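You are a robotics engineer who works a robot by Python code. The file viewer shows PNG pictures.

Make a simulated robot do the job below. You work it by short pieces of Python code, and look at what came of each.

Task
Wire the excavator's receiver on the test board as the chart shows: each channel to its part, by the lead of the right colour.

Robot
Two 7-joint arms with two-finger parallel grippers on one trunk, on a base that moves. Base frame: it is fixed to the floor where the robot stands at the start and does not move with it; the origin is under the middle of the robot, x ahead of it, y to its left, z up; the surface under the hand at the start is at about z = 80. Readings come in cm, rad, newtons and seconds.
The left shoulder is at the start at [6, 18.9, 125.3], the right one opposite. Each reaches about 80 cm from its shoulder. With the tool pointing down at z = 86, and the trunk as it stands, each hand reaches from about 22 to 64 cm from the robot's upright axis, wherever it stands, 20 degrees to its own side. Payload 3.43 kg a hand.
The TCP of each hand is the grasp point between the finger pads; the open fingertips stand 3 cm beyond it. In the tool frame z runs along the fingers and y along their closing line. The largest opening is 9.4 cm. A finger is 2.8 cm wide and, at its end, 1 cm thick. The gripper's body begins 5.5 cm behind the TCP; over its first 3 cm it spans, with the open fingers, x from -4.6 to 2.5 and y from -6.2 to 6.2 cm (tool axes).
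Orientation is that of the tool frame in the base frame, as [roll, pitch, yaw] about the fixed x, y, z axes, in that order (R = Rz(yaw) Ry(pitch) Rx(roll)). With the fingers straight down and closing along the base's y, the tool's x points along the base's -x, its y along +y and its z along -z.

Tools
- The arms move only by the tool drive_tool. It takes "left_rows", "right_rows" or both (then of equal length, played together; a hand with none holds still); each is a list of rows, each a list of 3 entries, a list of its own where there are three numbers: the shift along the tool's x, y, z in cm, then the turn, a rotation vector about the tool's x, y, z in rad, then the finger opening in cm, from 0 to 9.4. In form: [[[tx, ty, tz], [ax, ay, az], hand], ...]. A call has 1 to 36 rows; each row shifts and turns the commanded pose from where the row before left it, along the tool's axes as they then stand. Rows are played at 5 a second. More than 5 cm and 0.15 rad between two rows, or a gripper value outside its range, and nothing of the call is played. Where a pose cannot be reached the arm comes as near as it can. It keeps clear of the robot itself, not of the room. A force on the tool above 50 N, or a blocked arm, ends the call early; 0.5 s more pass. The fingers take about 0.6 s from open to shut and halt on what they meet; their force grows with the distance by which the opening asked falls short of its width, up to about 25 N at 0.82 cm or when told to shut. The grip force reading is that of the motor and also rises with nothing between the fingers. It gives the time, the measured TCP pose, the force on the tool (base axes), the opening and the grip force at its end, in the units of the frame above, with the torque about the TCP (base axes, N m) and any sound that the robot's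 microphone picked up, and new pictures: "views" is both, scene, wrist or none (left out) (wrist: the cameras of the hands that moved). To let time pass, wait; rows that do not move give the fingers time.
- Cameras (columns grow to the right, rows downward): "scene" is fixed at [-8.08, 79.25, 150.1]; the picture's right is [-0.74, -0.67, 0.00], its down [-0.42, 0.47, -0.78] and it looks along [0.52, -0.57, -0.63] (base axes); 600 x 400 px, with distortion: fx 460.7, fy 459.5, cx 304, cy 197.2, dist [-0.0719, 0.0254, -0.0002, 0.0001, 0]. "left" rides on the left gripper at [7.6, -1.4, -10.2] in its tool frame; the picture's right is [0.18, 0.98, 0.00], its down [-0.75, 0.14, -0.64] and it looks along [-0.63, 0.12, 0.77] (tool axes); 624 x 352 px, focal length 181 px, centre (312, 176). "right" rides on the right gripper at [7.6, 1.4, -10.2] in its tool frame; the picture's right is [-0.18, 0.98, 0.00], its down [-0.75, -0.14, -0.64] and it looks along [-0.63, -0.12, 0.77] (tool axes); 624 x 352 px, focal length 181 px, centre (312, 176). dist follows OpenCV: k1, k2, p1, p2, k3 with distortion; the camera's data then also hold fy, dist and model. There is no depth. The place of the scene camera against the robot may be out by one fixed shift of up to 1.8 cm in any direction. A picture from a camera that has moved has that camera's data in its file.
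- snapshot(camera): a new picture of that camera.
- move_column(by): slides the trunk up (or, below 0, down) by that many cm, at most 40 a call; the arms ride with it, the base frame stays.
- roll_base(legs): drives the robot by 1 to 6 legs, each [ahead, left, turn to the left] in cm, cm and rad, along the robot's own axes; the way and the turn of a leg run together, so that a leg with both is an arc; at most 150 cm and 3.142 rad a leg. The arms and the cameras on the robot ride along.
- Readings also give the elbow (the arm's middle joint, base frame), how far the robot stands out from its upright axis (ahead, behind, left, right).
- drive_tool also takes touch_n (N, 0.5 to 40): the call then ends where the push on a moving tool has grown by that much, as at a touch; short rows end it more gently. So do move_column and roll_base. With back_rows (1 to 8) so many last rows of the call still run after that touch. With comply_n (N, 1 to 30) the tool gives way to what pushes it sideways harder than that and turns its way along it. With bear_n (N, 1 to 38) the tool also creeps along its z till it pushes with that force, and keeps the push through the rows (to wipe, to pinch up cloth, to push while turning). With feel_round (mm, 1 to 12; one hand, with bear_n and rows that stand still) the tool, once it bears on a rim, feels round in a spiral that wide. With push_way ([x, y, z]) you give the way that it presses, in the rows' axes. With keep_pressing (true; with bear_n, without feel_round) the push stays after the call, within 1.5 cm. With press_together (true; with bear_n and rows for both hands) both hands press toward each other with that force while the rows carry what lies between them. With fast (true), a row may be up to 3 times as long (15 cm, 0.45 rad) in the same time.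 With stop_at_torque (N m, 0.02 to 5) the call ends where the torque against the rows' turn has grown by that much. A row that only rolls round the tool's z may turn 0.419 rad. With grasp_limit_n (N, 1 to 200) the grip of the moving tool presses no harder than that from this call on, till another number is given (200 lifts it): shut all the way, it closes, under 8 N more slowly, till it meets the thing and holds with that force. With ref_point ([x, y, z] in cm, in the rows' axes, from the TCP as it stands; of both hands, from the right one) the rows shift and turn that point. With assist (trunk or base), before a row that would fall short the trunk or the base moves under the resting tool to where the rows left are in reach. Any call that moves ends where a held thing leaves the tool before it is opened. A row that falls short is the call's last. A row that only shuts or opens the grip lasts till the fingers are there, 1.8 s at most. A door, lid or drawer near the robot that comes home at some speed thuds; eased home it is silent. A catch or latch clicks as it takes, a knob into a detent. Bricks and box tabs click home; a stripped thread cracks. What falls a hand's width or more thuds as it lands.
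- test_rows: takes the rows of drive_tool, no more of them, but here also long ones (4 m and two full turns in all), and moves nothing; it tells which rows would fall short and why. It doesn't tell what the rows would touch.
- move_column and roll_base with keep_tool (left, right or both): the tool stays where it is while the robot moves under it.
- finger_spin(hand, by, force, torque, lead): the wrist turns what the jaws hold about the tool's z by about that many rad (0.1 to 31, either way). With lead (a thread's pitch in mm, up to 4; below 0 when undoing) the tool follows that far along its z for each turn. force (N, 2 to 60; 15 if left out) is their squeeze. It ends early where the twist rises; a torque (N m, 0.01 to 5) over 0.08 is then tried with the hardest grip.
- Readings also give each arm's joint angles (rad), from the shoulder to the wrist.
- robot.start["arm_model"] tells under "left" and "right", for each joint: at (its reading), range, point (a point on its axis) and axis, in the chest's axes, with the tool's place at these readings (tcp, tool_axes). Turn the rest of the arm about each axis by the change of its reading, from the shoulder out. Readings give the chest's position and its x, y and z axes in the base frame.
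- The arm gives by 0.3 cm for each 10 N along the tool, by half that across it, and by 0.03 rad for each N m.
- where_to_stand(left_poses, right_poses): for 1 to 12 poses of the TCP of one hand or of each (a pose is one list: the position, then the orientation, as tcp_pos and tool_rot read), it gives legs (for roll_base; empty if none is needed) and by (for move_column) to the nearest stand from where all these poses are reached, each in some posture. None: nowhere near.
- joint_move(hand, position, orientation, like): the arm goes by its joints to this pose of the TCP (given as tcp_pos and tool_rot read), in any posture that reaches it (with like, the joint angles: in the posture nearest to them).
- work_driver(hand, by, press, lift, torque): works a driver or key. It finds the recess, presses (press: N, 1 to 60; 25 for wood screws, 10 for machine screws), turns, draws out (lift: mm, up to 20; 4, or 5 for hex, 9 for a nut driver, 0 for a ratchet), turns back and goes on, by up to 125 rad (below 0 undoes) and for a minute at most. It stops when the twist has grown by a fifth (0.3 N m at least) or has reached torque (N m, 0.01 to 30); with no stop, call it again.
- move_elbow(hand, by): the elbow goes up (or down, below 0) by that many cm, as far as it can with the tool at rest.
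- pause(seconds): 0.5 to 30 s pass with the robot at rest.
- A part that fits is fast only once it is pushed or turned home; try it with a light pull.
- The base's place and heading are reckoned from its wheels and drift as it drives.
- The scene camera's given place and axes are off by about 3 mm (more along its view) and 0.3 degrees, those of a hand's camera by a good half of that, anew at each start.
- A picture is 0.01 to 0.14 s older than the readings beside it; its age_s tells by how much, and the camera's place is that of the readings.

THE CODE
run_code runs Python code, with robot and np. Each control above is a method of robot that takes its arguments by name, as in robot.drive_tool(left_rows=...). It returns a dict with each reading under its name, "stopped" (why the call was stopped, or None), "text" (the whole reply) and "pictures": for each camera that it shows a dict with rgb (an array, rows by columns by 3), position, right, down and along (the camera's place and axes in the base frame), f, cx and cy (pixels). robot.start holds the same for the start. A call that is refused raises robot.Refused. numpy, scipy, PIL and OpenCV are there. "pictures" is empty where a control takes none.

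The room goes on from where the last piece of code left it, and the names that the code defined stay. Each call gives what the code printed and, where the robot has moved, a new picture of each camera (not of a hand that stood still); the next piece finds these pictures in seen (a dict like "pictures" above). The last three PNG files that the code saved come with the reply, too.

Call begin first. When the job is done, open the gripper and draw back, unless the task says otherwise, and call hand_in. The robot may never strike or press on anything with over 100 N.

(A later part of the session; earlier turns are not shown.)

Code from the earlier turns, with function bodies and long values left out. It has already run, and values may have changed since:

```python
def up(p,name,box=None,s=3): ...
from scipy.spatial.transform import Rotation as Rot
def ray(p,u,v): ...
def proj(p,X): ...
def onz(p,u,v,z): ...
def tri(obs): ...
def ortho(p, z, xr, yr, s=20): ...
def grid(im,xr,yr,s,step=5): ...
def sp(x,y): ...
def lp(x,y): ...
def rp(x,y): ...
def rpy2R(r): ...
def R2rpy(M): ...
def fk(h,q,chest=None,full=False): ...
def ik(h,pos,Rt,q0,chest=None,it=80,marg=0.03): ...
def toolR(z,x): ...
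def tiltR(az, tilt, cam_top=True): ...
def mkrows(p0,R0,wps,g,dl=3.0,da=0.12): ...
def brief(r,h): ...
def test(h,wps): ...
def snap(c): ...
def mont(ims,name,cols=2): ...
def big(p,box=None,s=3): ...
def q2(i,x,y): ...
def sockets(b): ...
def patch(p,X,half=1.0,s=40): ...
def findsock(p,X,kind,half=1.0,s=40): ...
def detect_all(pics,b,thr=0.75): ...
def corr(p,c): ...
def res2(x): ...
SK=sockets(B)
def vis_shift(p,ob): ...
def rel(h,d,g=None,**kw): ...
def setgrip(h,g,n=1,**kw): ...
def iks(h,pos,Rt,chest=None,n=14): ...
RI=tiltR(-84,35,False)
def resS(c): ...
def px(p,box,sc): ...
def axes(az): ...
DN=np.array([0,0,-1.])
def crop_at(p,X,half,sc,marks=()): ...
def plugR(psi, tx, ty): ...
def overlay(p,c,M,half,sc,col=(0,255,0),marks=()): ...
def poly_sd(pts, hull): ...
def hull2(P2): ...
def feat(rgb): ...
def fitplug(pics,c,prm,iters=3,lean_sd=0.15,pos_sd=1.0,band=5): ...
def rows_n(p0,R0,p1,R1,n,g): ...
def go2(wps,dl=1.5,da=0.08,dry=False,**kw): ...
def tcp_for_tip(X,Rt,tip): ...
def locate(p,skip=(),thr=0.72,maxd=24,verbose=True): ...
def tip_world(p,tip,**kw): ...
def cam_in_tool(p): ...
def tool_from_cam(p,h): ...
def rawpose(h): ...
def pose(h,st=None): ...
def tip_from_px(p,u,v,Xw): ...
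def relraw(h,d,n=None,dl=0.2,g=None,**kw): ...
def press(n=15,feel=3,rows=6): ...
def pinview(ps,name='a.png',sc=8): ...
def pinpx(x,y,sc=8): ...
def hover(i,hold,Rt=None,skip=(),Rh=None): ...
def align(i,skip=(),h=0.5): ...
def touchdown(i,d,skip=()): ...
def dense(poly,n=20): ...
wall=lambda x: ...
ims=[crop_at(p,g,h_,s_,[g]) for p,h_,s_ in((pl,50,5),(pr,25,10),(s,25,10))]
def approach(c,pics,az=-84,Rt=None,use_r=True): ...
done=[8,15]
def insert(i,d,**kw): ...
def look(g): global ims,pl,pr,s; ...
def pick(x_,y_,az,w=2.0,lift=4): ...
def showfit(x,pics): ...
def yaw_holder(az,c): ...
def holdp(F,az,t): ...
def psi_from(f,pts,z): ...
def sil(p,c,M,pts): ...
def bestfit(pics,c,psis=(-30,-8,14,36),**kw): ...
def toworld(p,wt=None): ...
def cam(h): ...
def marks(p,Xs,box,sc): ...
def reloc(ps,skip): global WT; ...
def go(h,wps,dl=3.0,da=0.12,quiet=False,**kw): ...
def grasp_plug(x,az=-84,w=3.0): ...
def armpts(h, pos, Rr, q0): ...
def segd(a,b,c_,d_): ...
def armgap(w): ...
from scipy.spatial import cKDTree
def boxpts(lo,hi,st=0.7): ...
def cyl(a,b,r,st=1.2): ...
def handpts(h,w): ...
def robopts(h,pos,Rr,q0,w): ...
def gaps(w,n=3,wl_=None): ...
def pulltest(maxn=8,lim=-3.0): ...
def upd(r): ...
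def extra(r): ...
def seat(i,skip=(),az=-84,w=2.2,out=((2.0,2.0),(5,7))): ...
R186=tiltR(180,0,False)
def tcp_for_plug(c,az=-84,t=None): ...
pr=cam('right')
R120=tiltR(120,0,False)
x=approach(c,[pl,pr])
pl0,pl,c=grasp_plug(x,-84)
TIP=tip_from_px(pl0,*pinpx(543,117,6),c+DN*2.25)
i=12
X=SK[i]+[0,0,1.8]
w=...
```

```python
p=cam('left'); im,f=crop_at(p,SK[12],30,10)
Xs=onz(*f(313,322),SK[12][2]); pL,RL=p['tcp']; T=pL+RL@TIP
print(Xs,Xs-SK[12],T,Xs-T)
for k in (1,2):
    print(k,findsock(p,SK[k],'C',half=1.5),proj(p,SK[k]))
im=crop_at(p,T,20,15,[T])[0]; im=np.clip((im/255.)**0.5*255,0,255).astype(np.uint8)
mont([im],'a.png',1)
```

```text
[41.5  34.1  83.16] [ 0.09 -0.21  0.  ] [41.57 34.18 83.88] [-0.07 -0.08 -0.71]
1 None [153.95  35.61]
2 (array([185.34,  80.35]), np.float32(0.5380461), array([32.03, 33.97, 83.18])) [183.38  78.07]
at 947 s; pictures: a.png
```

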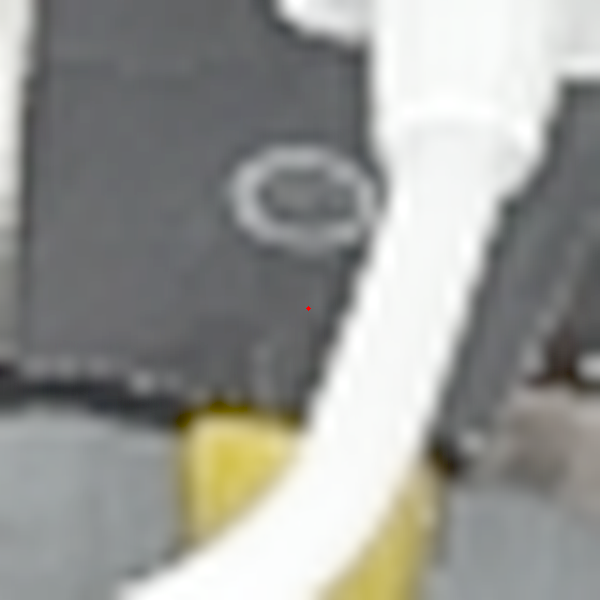

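```python
ok=insert(12,Xs-T,w=1.6,out=((2.0,1.3),(3,5))); print(ok,done)
```

```text
left t948 stop: None pos [41.45 35.32 88.51] F [-0.4  0.1 -0.5] w 1.22
left t950 stop: stopped in row 10 (left hand): the force on the tool changed by as muc pos [41.16 35.52 87.74] F [ 1.2  0.6 -0.8] w 1.22
no sockets seen
socket - tip [ 0.15 -0.1   0.05]
   !! 953.7 heard: snap
t954 stop: stopped in row 6 (left hand): it sank and bears again, or is held from two sides; the commanded pose is now the measured one pos [41.24 35.55 86.85] F [-0.7 -0.4  0.3] w 1.22
   >> ['the left tool went since the first touch: [0.03, 0.07, -0.62]']
no sockets seen
socket - tip [ 0.1  -0.05  0.93]
t955 stop: None pos [41.24 35.64 86.8 ] F [-2.3 -0.7  8.9] w 1.22
left t956 stop: None pos [41.28 35.26 86.89] F [-1.4  0.2  1.5] w 1.55 0.1 q [ 0.07  1.24  0.53  1.31 -1.64 -0.64  0.11]
left t958 stop: None pos [41.16 37.6  87.76] F [-0.4 -0.7 -0.6] w 1.61
True [8, 15, 17, 7, 16, 5, 6, 13, 14, 3, 11, 4, 12]
at 960 s; pictures: scene, left, a.png
```

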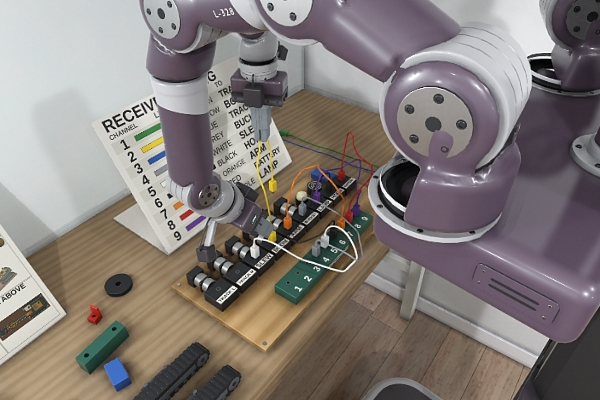

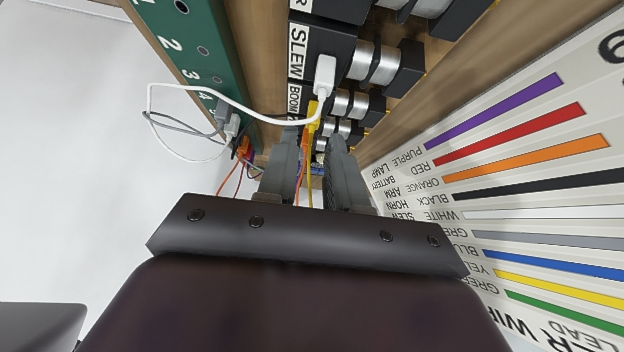

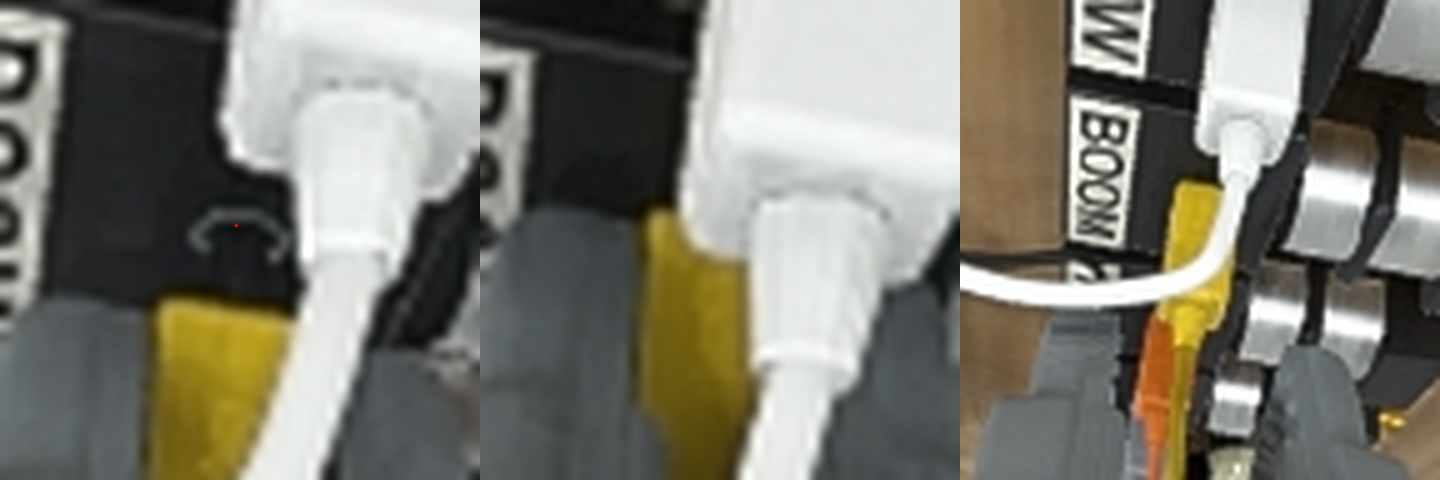

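```python
pL,RL=pose('left')
go('left',[(pL+np.array([1.5,1.0,3]),RI,2.4),(np.array([47.5,45,97]),RI,4.0)],dl=1.0,touch_n=4)
w=[(None,(np.array([48,29.5,105.5]),tiltR(150,0,False))),(None,(np.array([46,32,106]),R186))]
gaps(w,wl_=4); test('right',[w[0][1],w[1][1]])
```

```text
left t965 stop: None pos [47.96 44.62 97.15] F [ 1.  -0.4 -0.2] w 4.0 0.1 q [ 0.27  1.1   0.3   1.41 -2.14 -0.74  0.5 ]
hand gaps [10.2, 8.6]
every row is in reach
at 965 s; pictures: scene, left
```

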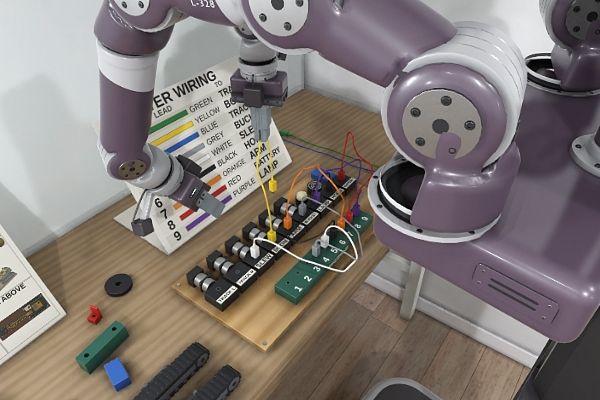

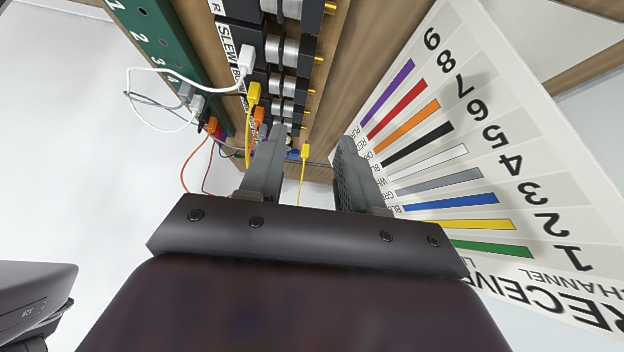

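```python
go('right',[(np.array([48,30,105.5]),tiltR(150,0,False)),(np.array([45.5,34,106.5]),R186)],dl=0.6,da=0.05,touch_n=3)
upd(robot.pause(seconds=3))
g=pose('right')[0]+np.array([3.7,0.3,-17.5]); print(g); look(g)
```

```text
right t970 stop: None pos [ 45.52  33.65 106.44] F [ 0.5 -0.5 -0.3] w 0.21 24.9 q [-0.59  0.79  0.43  1.21 -0.    0.72 -2.54]
[49.13 34.28 89.02]
at 974 s; pictures: scene, right, a.png
```

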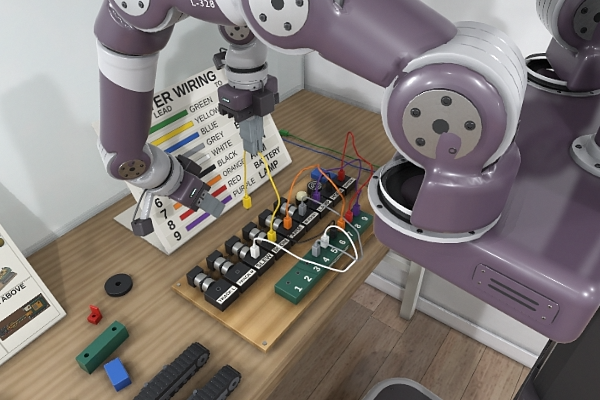

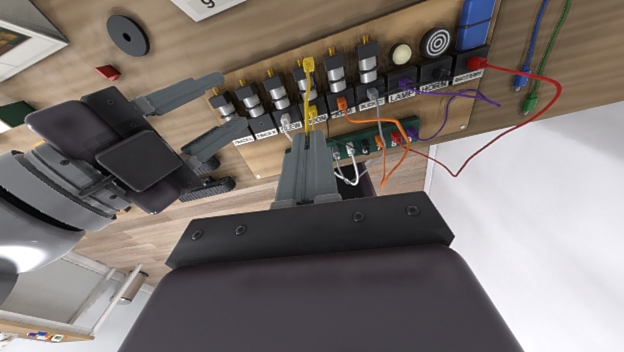

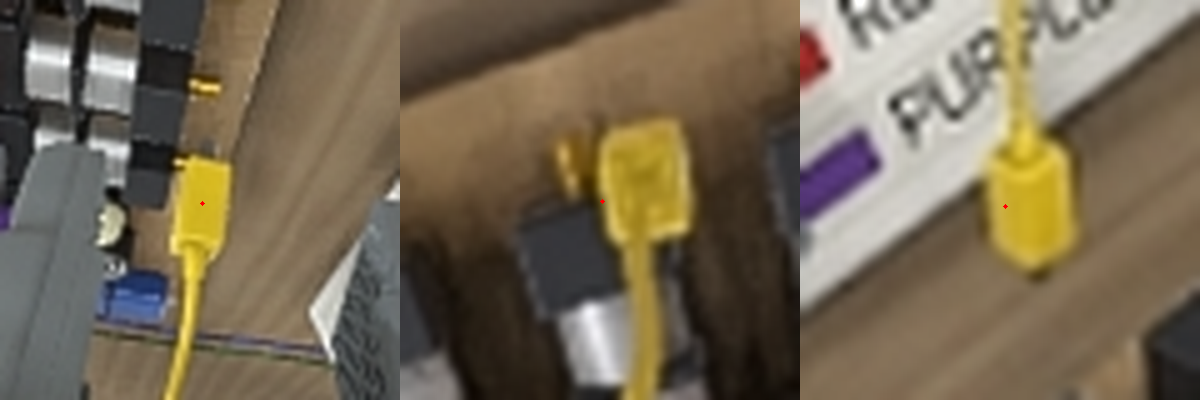

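```python
c,res=tri([ims[0][1](201,206),ims[2][1](231,204)]); print(c,res)
c3,res=tri([ims[0][1](201,206),ims[1][1](246,180),ims[2][1](231,204)]); print(c3,res)
psi_from(ims[1][1],[(200,130),(280,118),(293,232),(212,244)],c[2]+1)
gaps([((tcp_for_plug(c)-axes(-84)*3.5,RI),None),((tcp_for_plug(c),RI),None)],wl_=3)
```

```text
[49.2  33.55 88.68] [array([-0.2, -0.5]), array([-0. , -0.4])]
[49.22 33.52 88.66] [array([-0.1, -0.5]), array([0. , 0.1]), array([-0. , -0.4])]
[49.35 33.49 89.68] [-93. 177.  87.  -5.] -3.5777272695019864
hand gaps [3.9, 0.8]
at 974 s; pictures: none, as the robot has not moved
```

```python
pR,RR=pose('right'); F=pR+3*RR[:,2]
for a in (0,8,15):
    Rh=Rot.from_rotvec([np.radians(a),0,0]).as_matrix()@R186
    wr=(F-3*Rh[:,2],Rh); print(a,Rh[:,2])
    gaps([(None,wr),((tcp_for_plug(c),RI),None)],wl_=3)
gaps([((tcp_for_plug(c),RI),None)],wl_=2.2)
```

```text
0 [ 0.  0. -1.]
hand gaps [7.2, 0.9]
8 [ 0.    0.14 -0.99]
hand gaps [7.7, 1.4]
15 [ 0.    0.26 -0.97]
hand gaps [8.1, 1.5]
hand gaps [0.8]
at 974 s; pictures: none, as the robot has not moved
```

```python
Rh=Rot.from_rotvec([np.radians(9),0,0]).as_matrix()@R186
go('right',[(F-3*Rh[:,2]+[0,0,0.3],Rh)],dl=0.3,da=0.03,touch_n=3)
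upd(robot.pause(seconds=2.5))
g=c+np.array([0,0.3,0.3]); look(g)
```

```text
right t975 stop: None pos [ 45.33  33.35 106.72] F [ 0.9 -0.3  0.1] w 0.2 25.5 q [-0.53  0.71  0.49  1.28  0.24  0.59 -2.81]
at 978 s; pictures: scene, right, a.png
```

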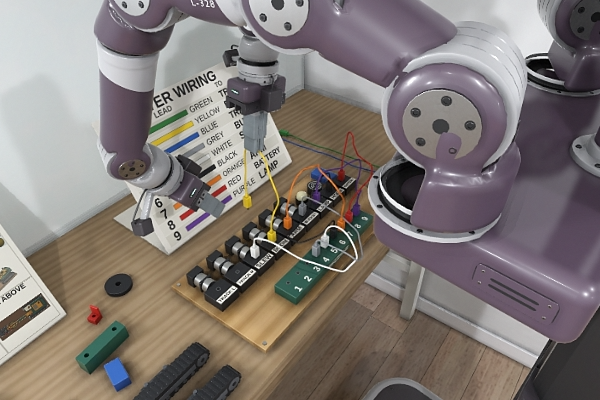

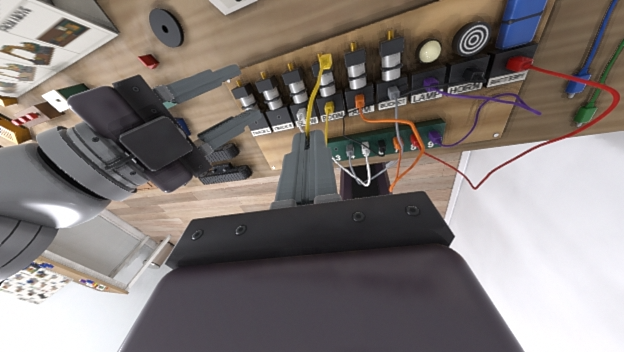

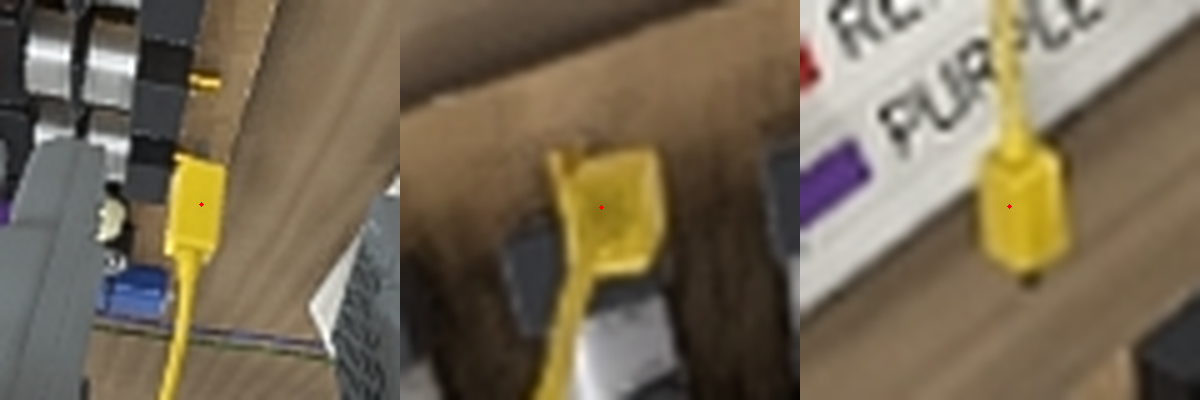

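```python
c,res=tri([ims[0][1](195,210),ims[1][1](215,210),ims[2][1](223,208)]); print(c,res)
gaps([((tcp_for_plug(c)-axes(-84)*3.5,RI),None),((tcp_for_plug(c),RI),None)],wl_=3)
x=approach(c,[pl,pr]); print(x)
```

```text
[49.07 33.61 88.99] [array([-0. , -0.7]), array([0.2, 0.4]), array([-0.2, -0.5])]
hand gaps [4.2, 1.4]
  fit [49.09 33.67 89.11 -2.  ] [-0.6  -1.25] [(-2, 7.8), (-2, 7.9), (15, 9.6), (15, 9.7)]
left t980 stop: None pos [48.51 38.03 91.37] F [ 1.  -0.5  0. ] w 4.0 0.0 q [ 0.11  1.25  0.33  1.29 -1.96 -0.66  0.47]
  fit [49.07 33.68 89.03 -0.58] [-0.15 -0.04] [(-1, 11.2), (-1, 11.4), (19, 14.6), (19, 14.7)]
[49.07 33.68 89.03 -0.58 -0.   -0.  ]
at 980 s; pictures: scene, left, a.png
```

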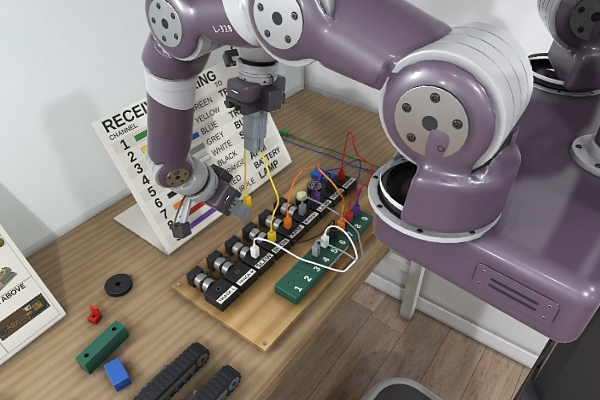

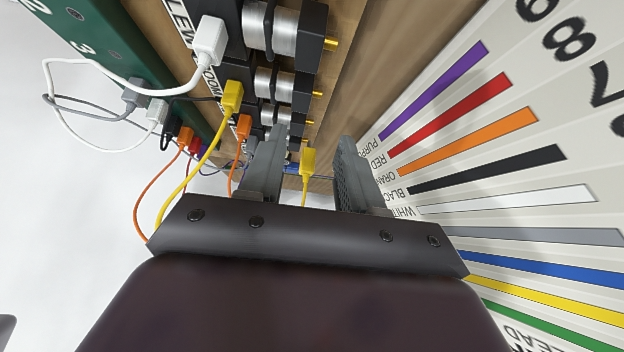

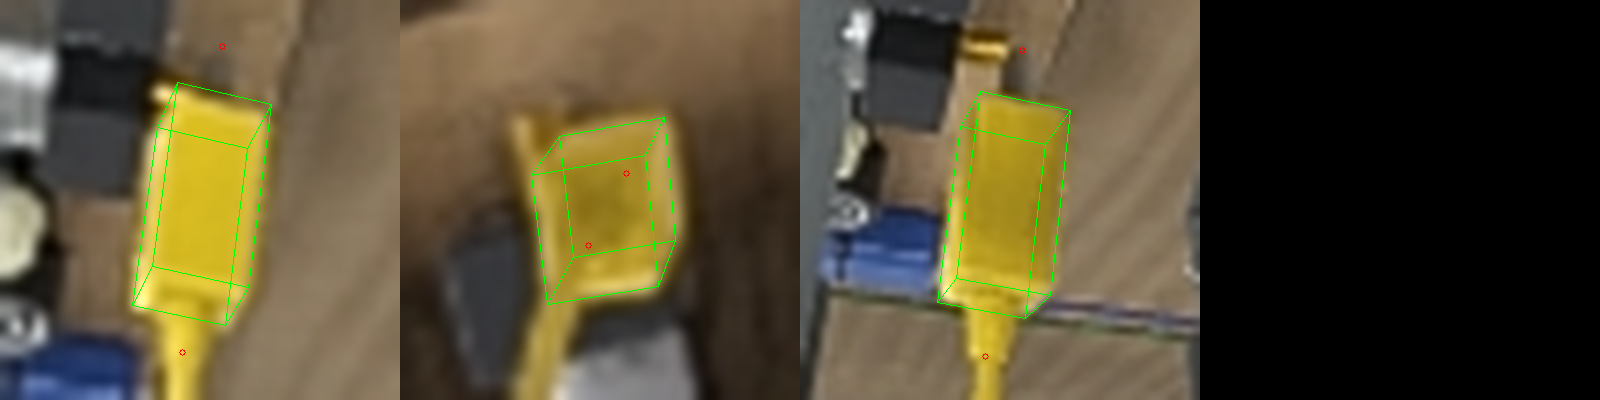

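```python
pl0,pl,c=grasp_plug(x,-84)
```

```text
offset [-0.   -0.17 -0.06] lateral -0.02
left t982 stop: None pos [49.16 34.61 91.42] F [0.5 0.6 0.5] w 1.78 0.1 q [ 0.04  1.25  0.32  1.27 -1.91 -0.65  0.49]
left t983 stop: None pos [49.13 34.66 91.46] F [ 0.4 -0.2 -0.7] w 1.18 25.2 q [ 0.04  1.25  0.32  1.27 -1.91 -0.65  0.5 ]
pin expected [539.01 118.8 ]
at 983 s; pictures: scene, left, b.png
```

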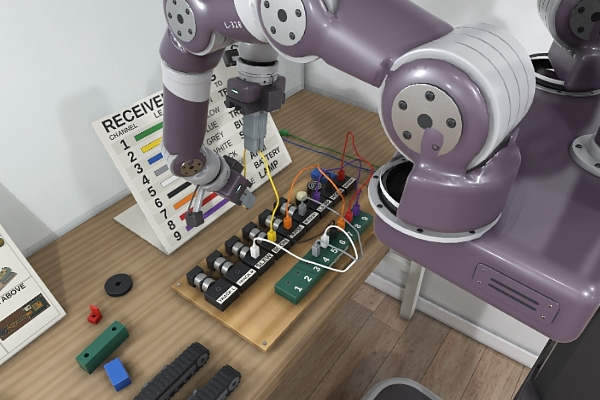

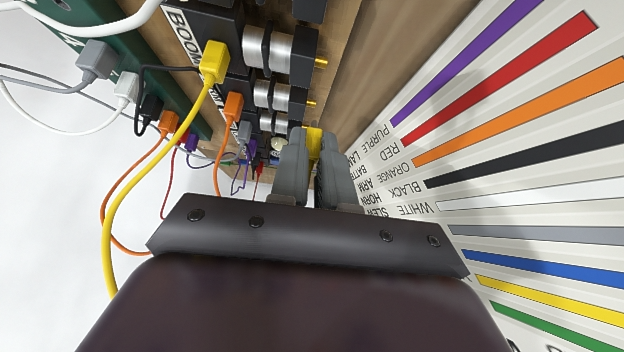

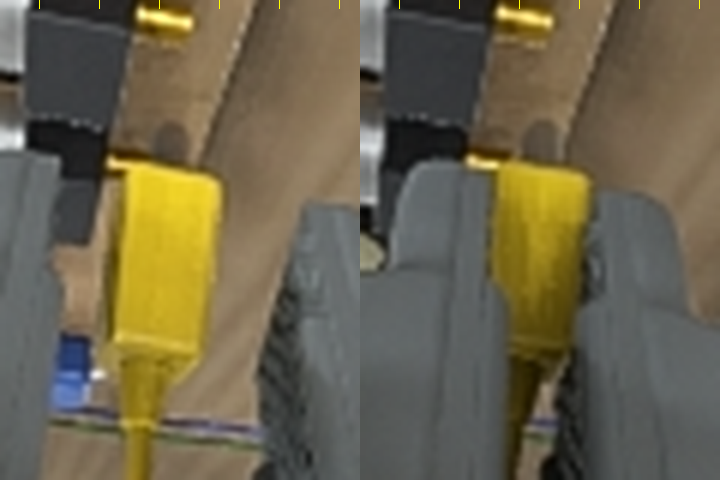

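```python
TIP=tip_from_px(pl0,*pinpx(542,118,6),c+DN*2.25); print(TIP)
pR,RR=pose('right'); R165=tiltR(168,0,False)
w=[(None,(pR+np.array([-1,-3.5,-1.5]),R165))]
gaps(w,wl_=1.3); test('right',[w[0][1]])
go('right',[w[0][1]],dl=0.5,da=0.04,touch_n=3)
setgrip('right',2.5,3)
pR,RR=pose('right')
go('right',[(pR+np.array([0,-1,5]),RR),(pR+np.array([2,-12,8]),tiltR(130,0,False))],dl=1.0,da=0.08,touch_n=4)
s=cam('scene'); mont([big(s,(180,120,380,320),4)],'a.png',1)
```

```text
[1.63 0.   4.69]
hand gaps [2.2]
every row is in reach
right t985 stop: None pos [ 44.38  29.78 105.16] F [ 0.  -0.7  0.5] w 0.24 25.0 q [-0.53  0.71  0.5   1.33  0.01  0.59 -2.41]
right t986 stop: None pos [ 44.42  29.78 105.17] F [ 0.8 -0.6 -0.3] w 2.52 0.0 q [-0.53  0.71  0.5   1.33  0.01  0.59 -2.41]
right t993 stop: None pos [ 46.52  17.83 113.25] F [-0.5  0.2 -0.3] w 2.52 0.1 q [-0.26  0.46  0.49  1.5  -0.    0.69 -2.  ]
at 993 s; pictures: scene, right, a.png
```

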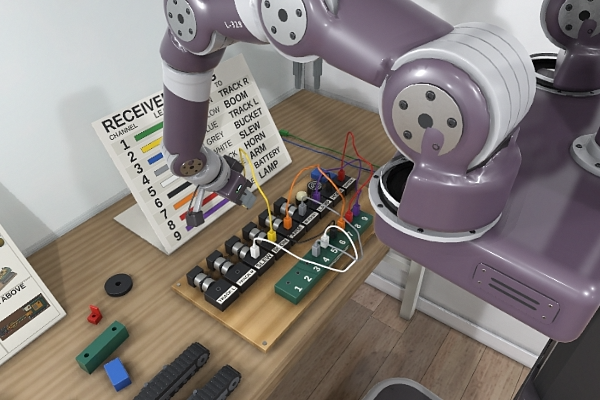

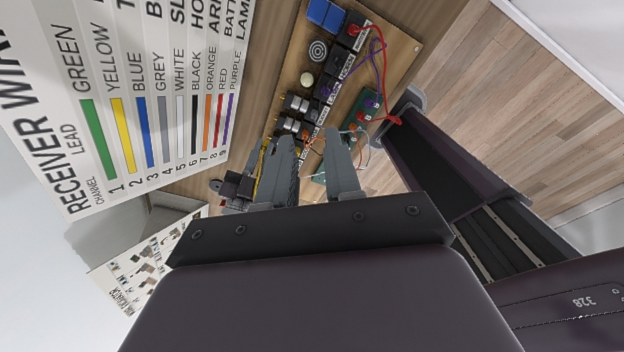

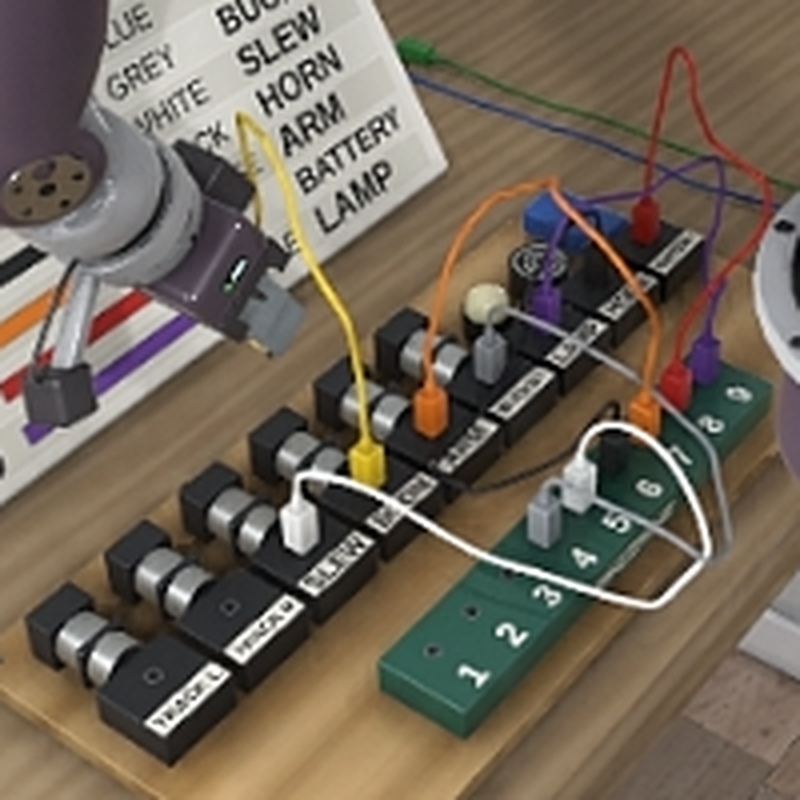

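```python
wp=[(tcp_for_tip(np.array(X_),RI,TIP),RI) for X_ in ([48,39,90.5],[41,41,91],[34,41,90],[31.6,38.5,88.5])]
test('left',wp)
r=go('left',wp,dl=0.8,touch_n=3)
pl=cam('left'); s=cam('scene')
mont([big(pl,(212,20,412,220),4),big(s,(200,150,400,350),4)],'a.png',2)
```

```text
every row is in reach
left t1003 stop: None pos [31.48 39.83 93.29] F [-0.5 -0.2 -1.4] w 1.17 25.3 q [ 0.27  0.83  0.84  1.65 -1.47 -0.61 -0.33]
at 1003 s; pictures: scene, left, a.png
```

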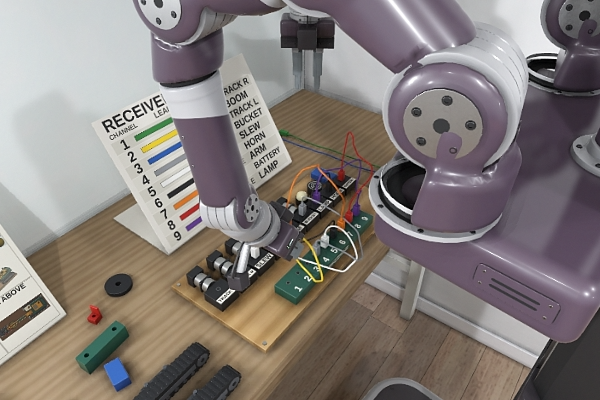

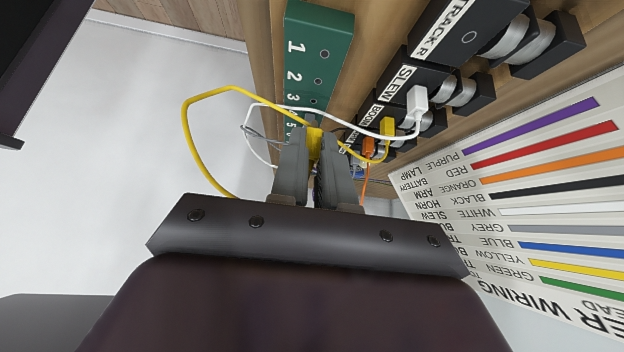

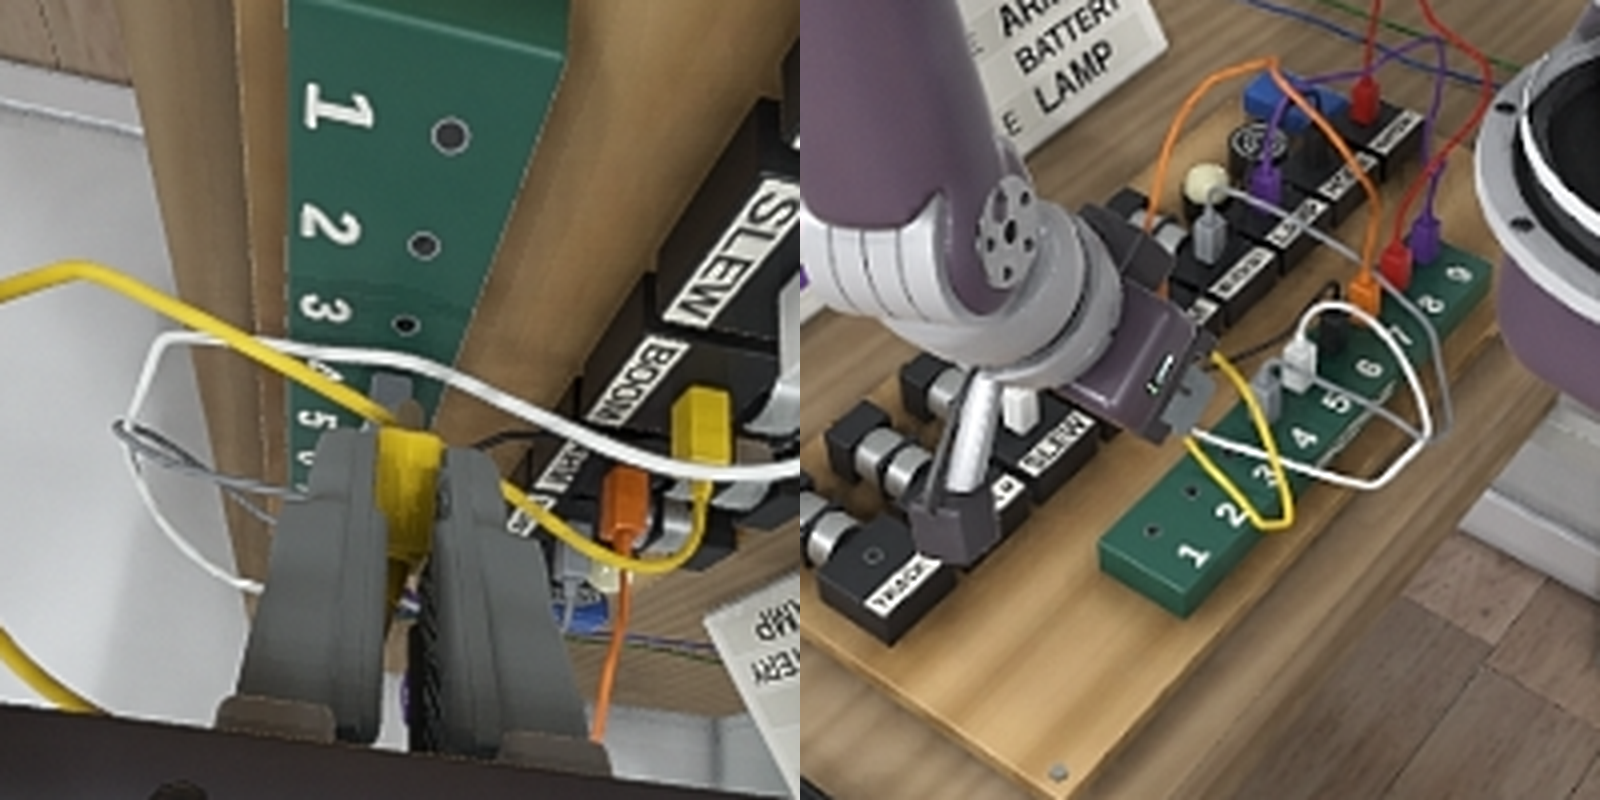

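```python
def epi(pa,uv,pb,poly,rng=(5,40)):
    o_,d_=ray(pa,*uv); ts=np.arange(*rng,0.02); Xs=o_+ts[:,None]*d_; U=proj(pb,Xs)
    P=np.concatenate([np.linspace(poly[k],poly[k+1],60) for k in range(len(poly)-1)])
    dd=cKDTree(P).query(U)[0]; k=dd.argmin(); return np.round(Xs[k],2),round(float(dd[k]),2)
fl=lambda x,y:((x+.5)/4-.5+212,(y+.5)/4-.5+20)
fs=lambda x,y:((x-800+.5)/4-.5+200,(y+.5)/4-.5+150)
print('kink',tri([(pl,*fl(75,268)),(s,*fs(1272,525))]))
ypoly=np.array([fs(1150,398),fs(1187,437),fs(1225,482),fs(1262,522)])
for q in [(150,295),(230,335),(300,370),(380,412)]: print('y',q,epi(pl,fl(*q),s,ypoly))
wpoly=np.array([fs(1150,410),fs(1195,432),fs(1240,448),fs(1300,467),fs(1375,487)])
for q in [(170,338),(250,345),(330,353),(410,363),(480,395)]: print('w',q,epi(pl,fl(*q),s,wpoly))
print(tip_world(pl,TIP,skip=done))
```

```text
kink (array([24.86, 39.38, 87.99]), [array([-0.1, -0.3]), array([ 0. , -0.1])])
y (150, 295) (array([26.22, 39.49, 88.25]), 0.06)
y (230, 335) (array([27.68, 39.28, 88.51]), 0.07)
y (300, 370) (array([29.05, 38.96, 88.67]), 0.1)
y (380, 412) (array([30.74, 38.65, 88.98]), 0.03)
w (170, 338) (array([25.39, 31.95, 84.05]), 0.03)
w (250, 345) (array([27.73, 33.57, 84.75]), 0.06)
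w (330, 353) (array([29.83, 34.65, 85.13]), 0.02)
w (410, 363) (array([31.82, 35.56, 85.48]), 0.06)
w (480, 395) (array([33.3 , 37.05, 86.94]), 0.07)
 seen [(0, 0.78), (1, 0.82), (2, 0.86), (10, 0.86)] rms 0.09
 tip by readings [31.31 38.63 88.51] by picture [31.43 38.69 88.41]
[31.43 38.69 88.41]
at 1003 s; pictures: none, as the robot has not moved
```

```python
def lk(bl=(212,20,412,220),bs=(200,150,400,350)):
    global pl,s
    pl=cam('left'); s=cam('scene'); mont([big(pl,bl,4),big(s,bs,4)],'a.png',2)
wp=[(tcp_for_tip(np.array(X_),RI,TIP),RI) for X_ in ([31.5,43,88.5],[31.4,44,85.0])]
r=go('left',wp,dl=0.7,touch_n=3); lk()
```

```text
left t1007 stop: None pos [31.5  45.31 89.68] F [ 0.2 -1.1  0.1] w 1.17 25.2 q [ 0.46  1.01  0.75  1.55 -1.67 -0.57 -0.3 ]
at 1007 s; pictures: scene, left, a.png
```

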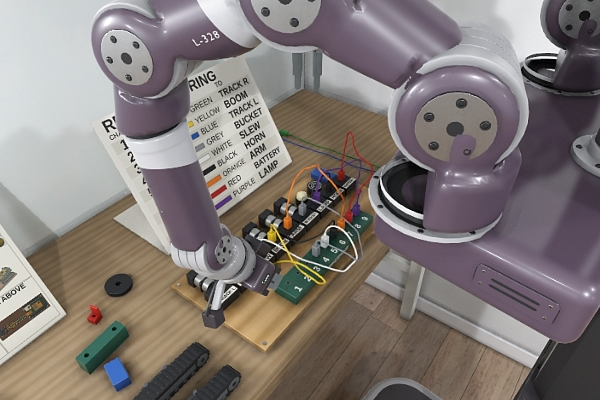

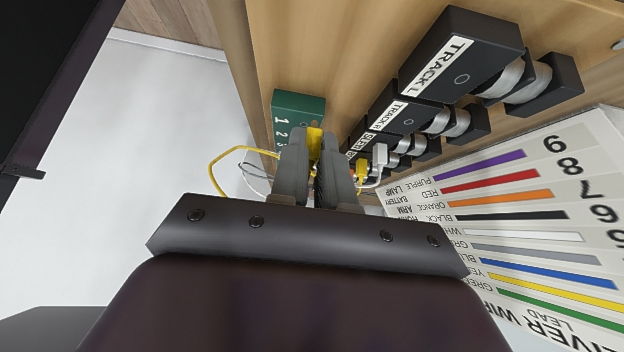

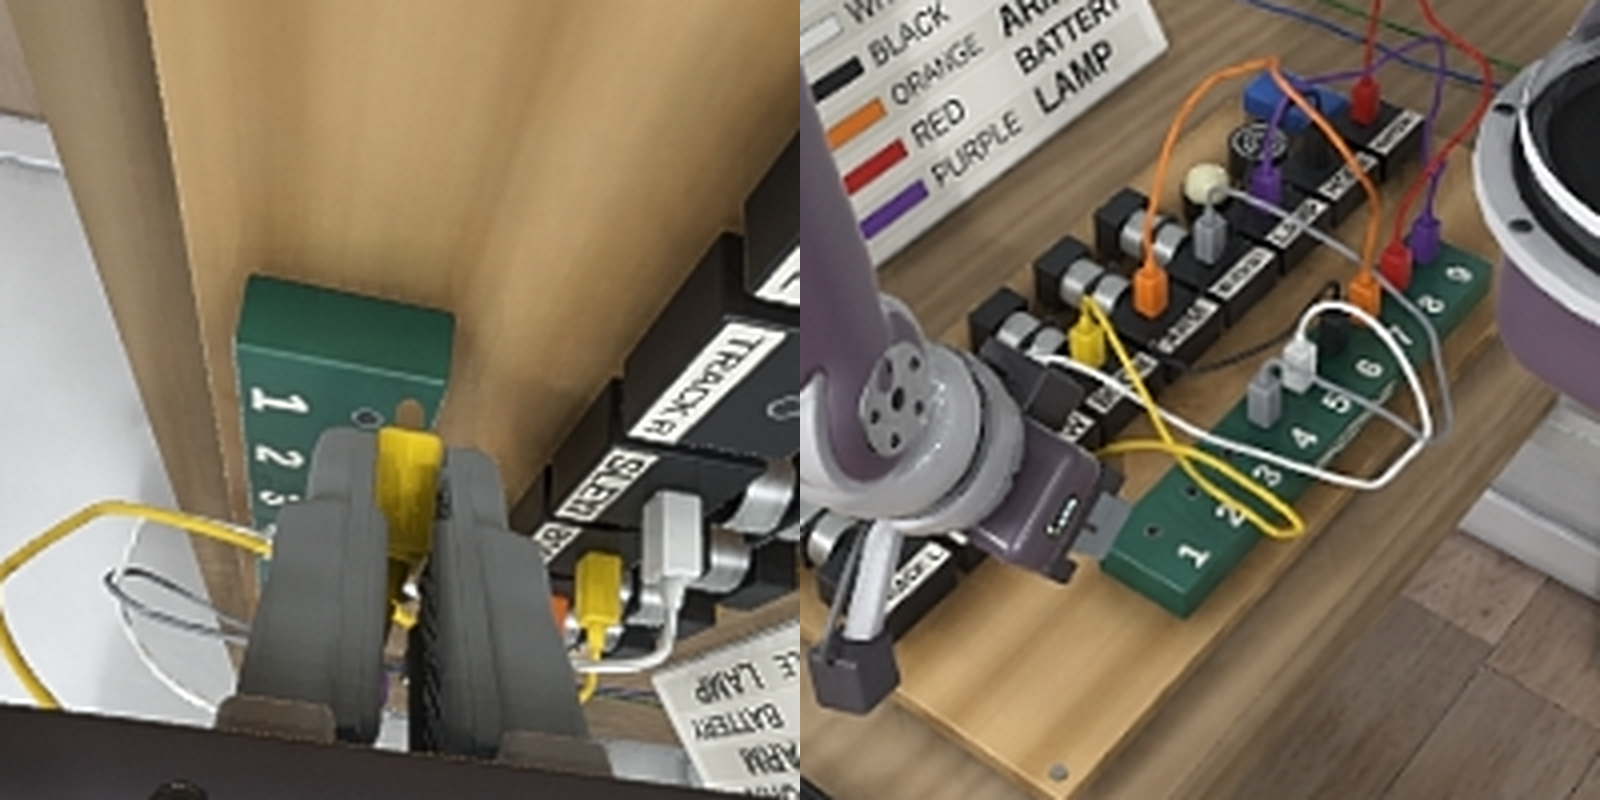

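```python
print('kink',tri([(pl,*fl(100,507)),(s,*fs(1285,535))]))
ypoly=np.array([fs(1130,385),fs(1165,440),fs(1200,480),fs(1240,512),fs(1285,535)])
for q in [(150,510),(210,522),(265,545)]: print('y',q,epi(pl,fl(*q),s,ypoly))
wp=[(tcp_for_tip(np.array(X_),RI,TIP),RI) for X_ in ([31.3,42,84.0],[31.65,37.2,84.0])]
r=go('left',wp,dl=0.4,touch_n=3); lk()
```

```text
kink (array([25.07, 38.22, 86.22]), [array([-0.4, -0.5]), array([-0.1, -0.3])])
y (150, 510) (array([26.35, 38.43, 86.17]), 0.04)
y (210, 522) (array([27.87, 38.58, 86.25]), 0.06)
y (265, 545) (array([29.33, 38.7 , 86.64]), 0.05)
left t1012 stop: None pos [31.61 38.53 88.87] F [0.7 0.  0.4] w 1.17 25.2 q [ 0.21  0.98  0.86  1.51 -1.38 -0.62 -0.37]
at 1012 s; pictures: scene, left, a.png
```

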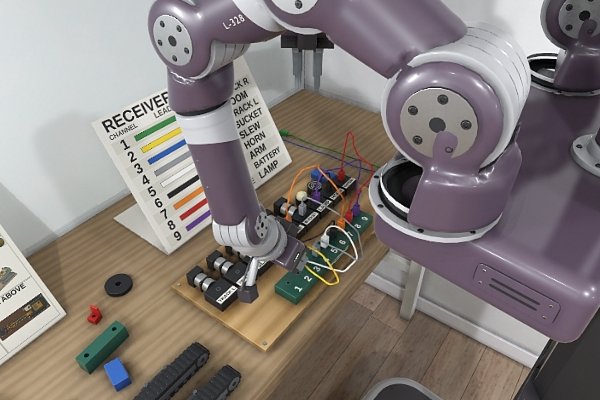

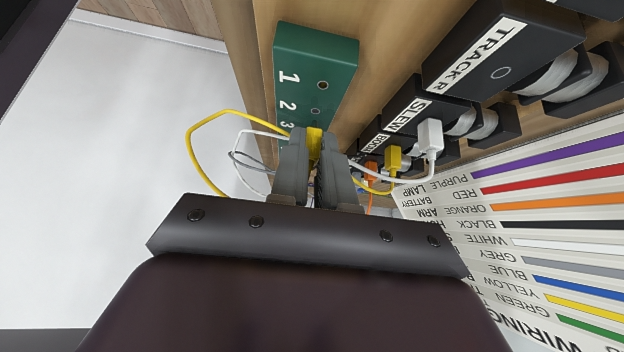

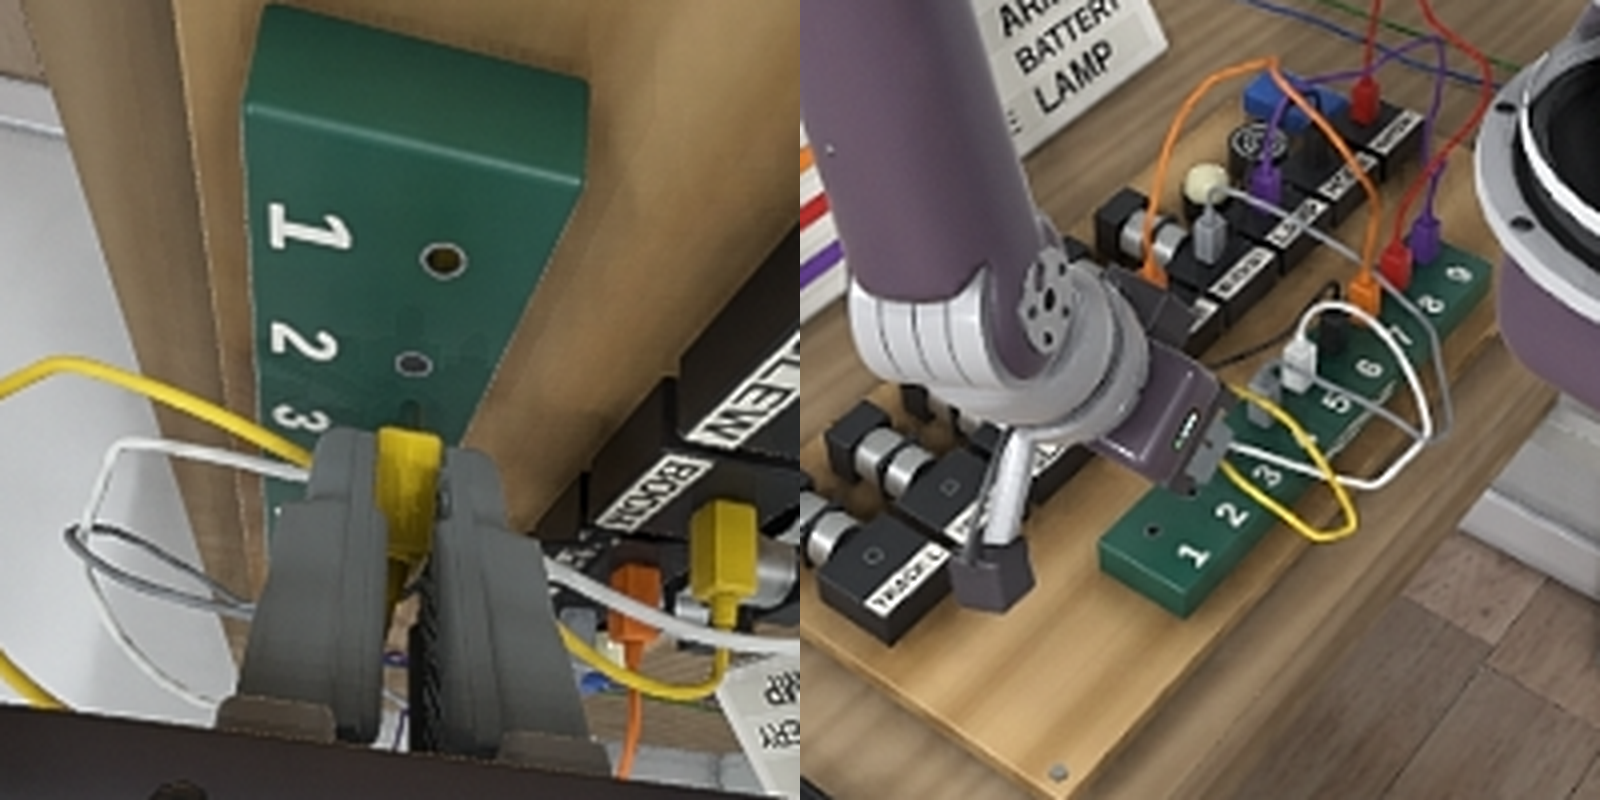

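```python
d=align(1,done,h=0.3)
ok=insert(1,d,w=2.2); print(ok,done)
```

```text
seen [(0, 0.81), (10, 0.85)] rms 0.03
 tip by readings [31.7  37.29 84.18] by picture [31.61 37.36 84.11]
left t1012 stop: None pos [31.57 38.37 88.43] F [0.5 0.  0.6] w 1.17
 seen [(0, 0.74), (10, 0.85)] rms 0.02
 tip by readings [31.7  37.03 83.65] by picture [31.69 37.14 83.62]
left to go [-0.02  0.02 -0.44]
left t1013 stop: None pos [31.54 38.4  88.52] F [ 0.   0.1 -0.4] w 1.17
left t1015 stop: stopped in row 8 (left hand): the force on the tool changed by as much pos [31.42 38.43 87.92] F [-0.4 -0.3 -0.2] w 1.17
 seen [(0, 0.74), (10, 0.85)] rms 0.02
 tip by readings [31.54 37.1  83.14] by picture [31.62 37.13 83.03]
socket - tip [0.04 0.03 0.14]
   !! 1018.5 heard: snap
t1018 stop: stopped in row 6 (left hand): it sank and bears again, or is held from two sides; the commanded pose is now the measured one pos [31.52 38.36 86.99] F [ 0.7  0.7 -0.9] w 1.17
   >> ['the left tool went since the first touch: [-0.01, 0.05, -0.62]']
 seen [(0, 0.76), (10, 0.85)] rms 0.01
 tip by readings [31.66 36.95 82.24] by picture [31.62 37.13 82.11]
socket - tip [0.04 0.03 1.06]
t1020 stop: None pos [31.42 38.55 86.91] F [-0.4 -0.4 10.1] w 1.17
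left t1021 stop: None pos [31.66 38.27 86.91] F [-0.1 -0.6  0.1] w 2.18 0.0 q [ 0.21  1.07  0.85  1.44 -1.39 -0.63 -0.36]
left t1023 stop: None pos [31.16 40.55 88.65] F [-0.6  0.  -0.3] w 2.18
True [8, 15, 17, 7, 16, 5, 6, 13, 14, 3, 11, 4, 12, 1]
at 1026 s; pictures: scene, left, a.png
```

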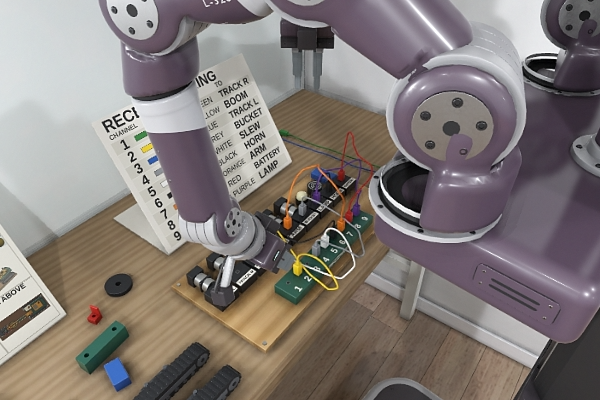

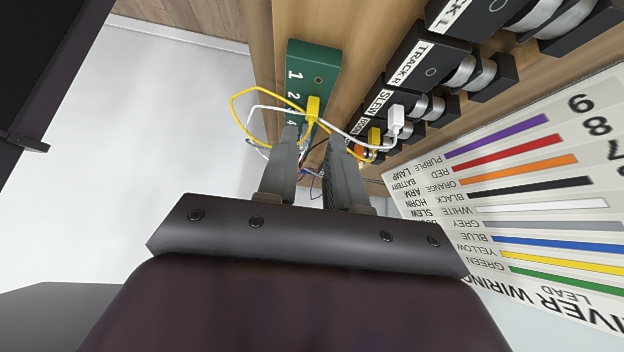

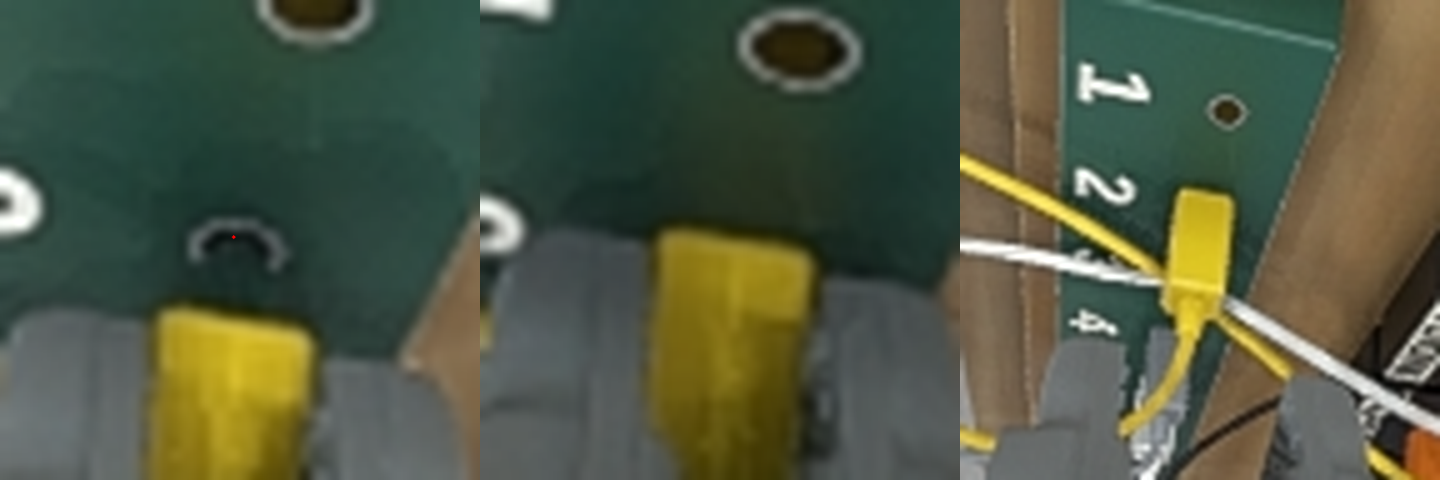

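```python
go('left',[(np.array([32,41,97]),RI,6.0)],dl=1.0,touch_n=3)
go('left',[(np.array([33,31,99]),RI,9.0)],dl=1.0,touch_n=3)
pl=cam('left'); p_a=pl
go('left',[(np.array([38,41,99]),RI,9.0),(np.array([40,56,101]),RI,4.0)],dl=1.5,touch_n=3)
s=cam('scene')
mont([big(pl,(212,0,412,200),4),big(s,(240,200,380,340),800/140)],'a.png',2)
```

```text
left t1028 stop: None pos [32.16 40.8  97.04] F [0.5 0.3 0.1] w 5.99 0.0 q [ 0.29  0.74  0.77  1.78 -1.56 -0.6  -0.25]
left t1033 stop: None pos [33.17 30.71 98.97] F [-0.5  0.3 -0.8] w 8.96 0.0 q [-0.09  0.64  0.8   1.8  -1.24 -0.64 -0.16]
left t1044 stop: None pos [ 40.12  55.81 100.8 ] F [-0.7  0.1  0.1] w 3.96 0.0 q [ 0.6   0.95  0.31  1.59 -2.34 -0.79  0.35]
at 1045 s; pictures: scene, left, a.png
```

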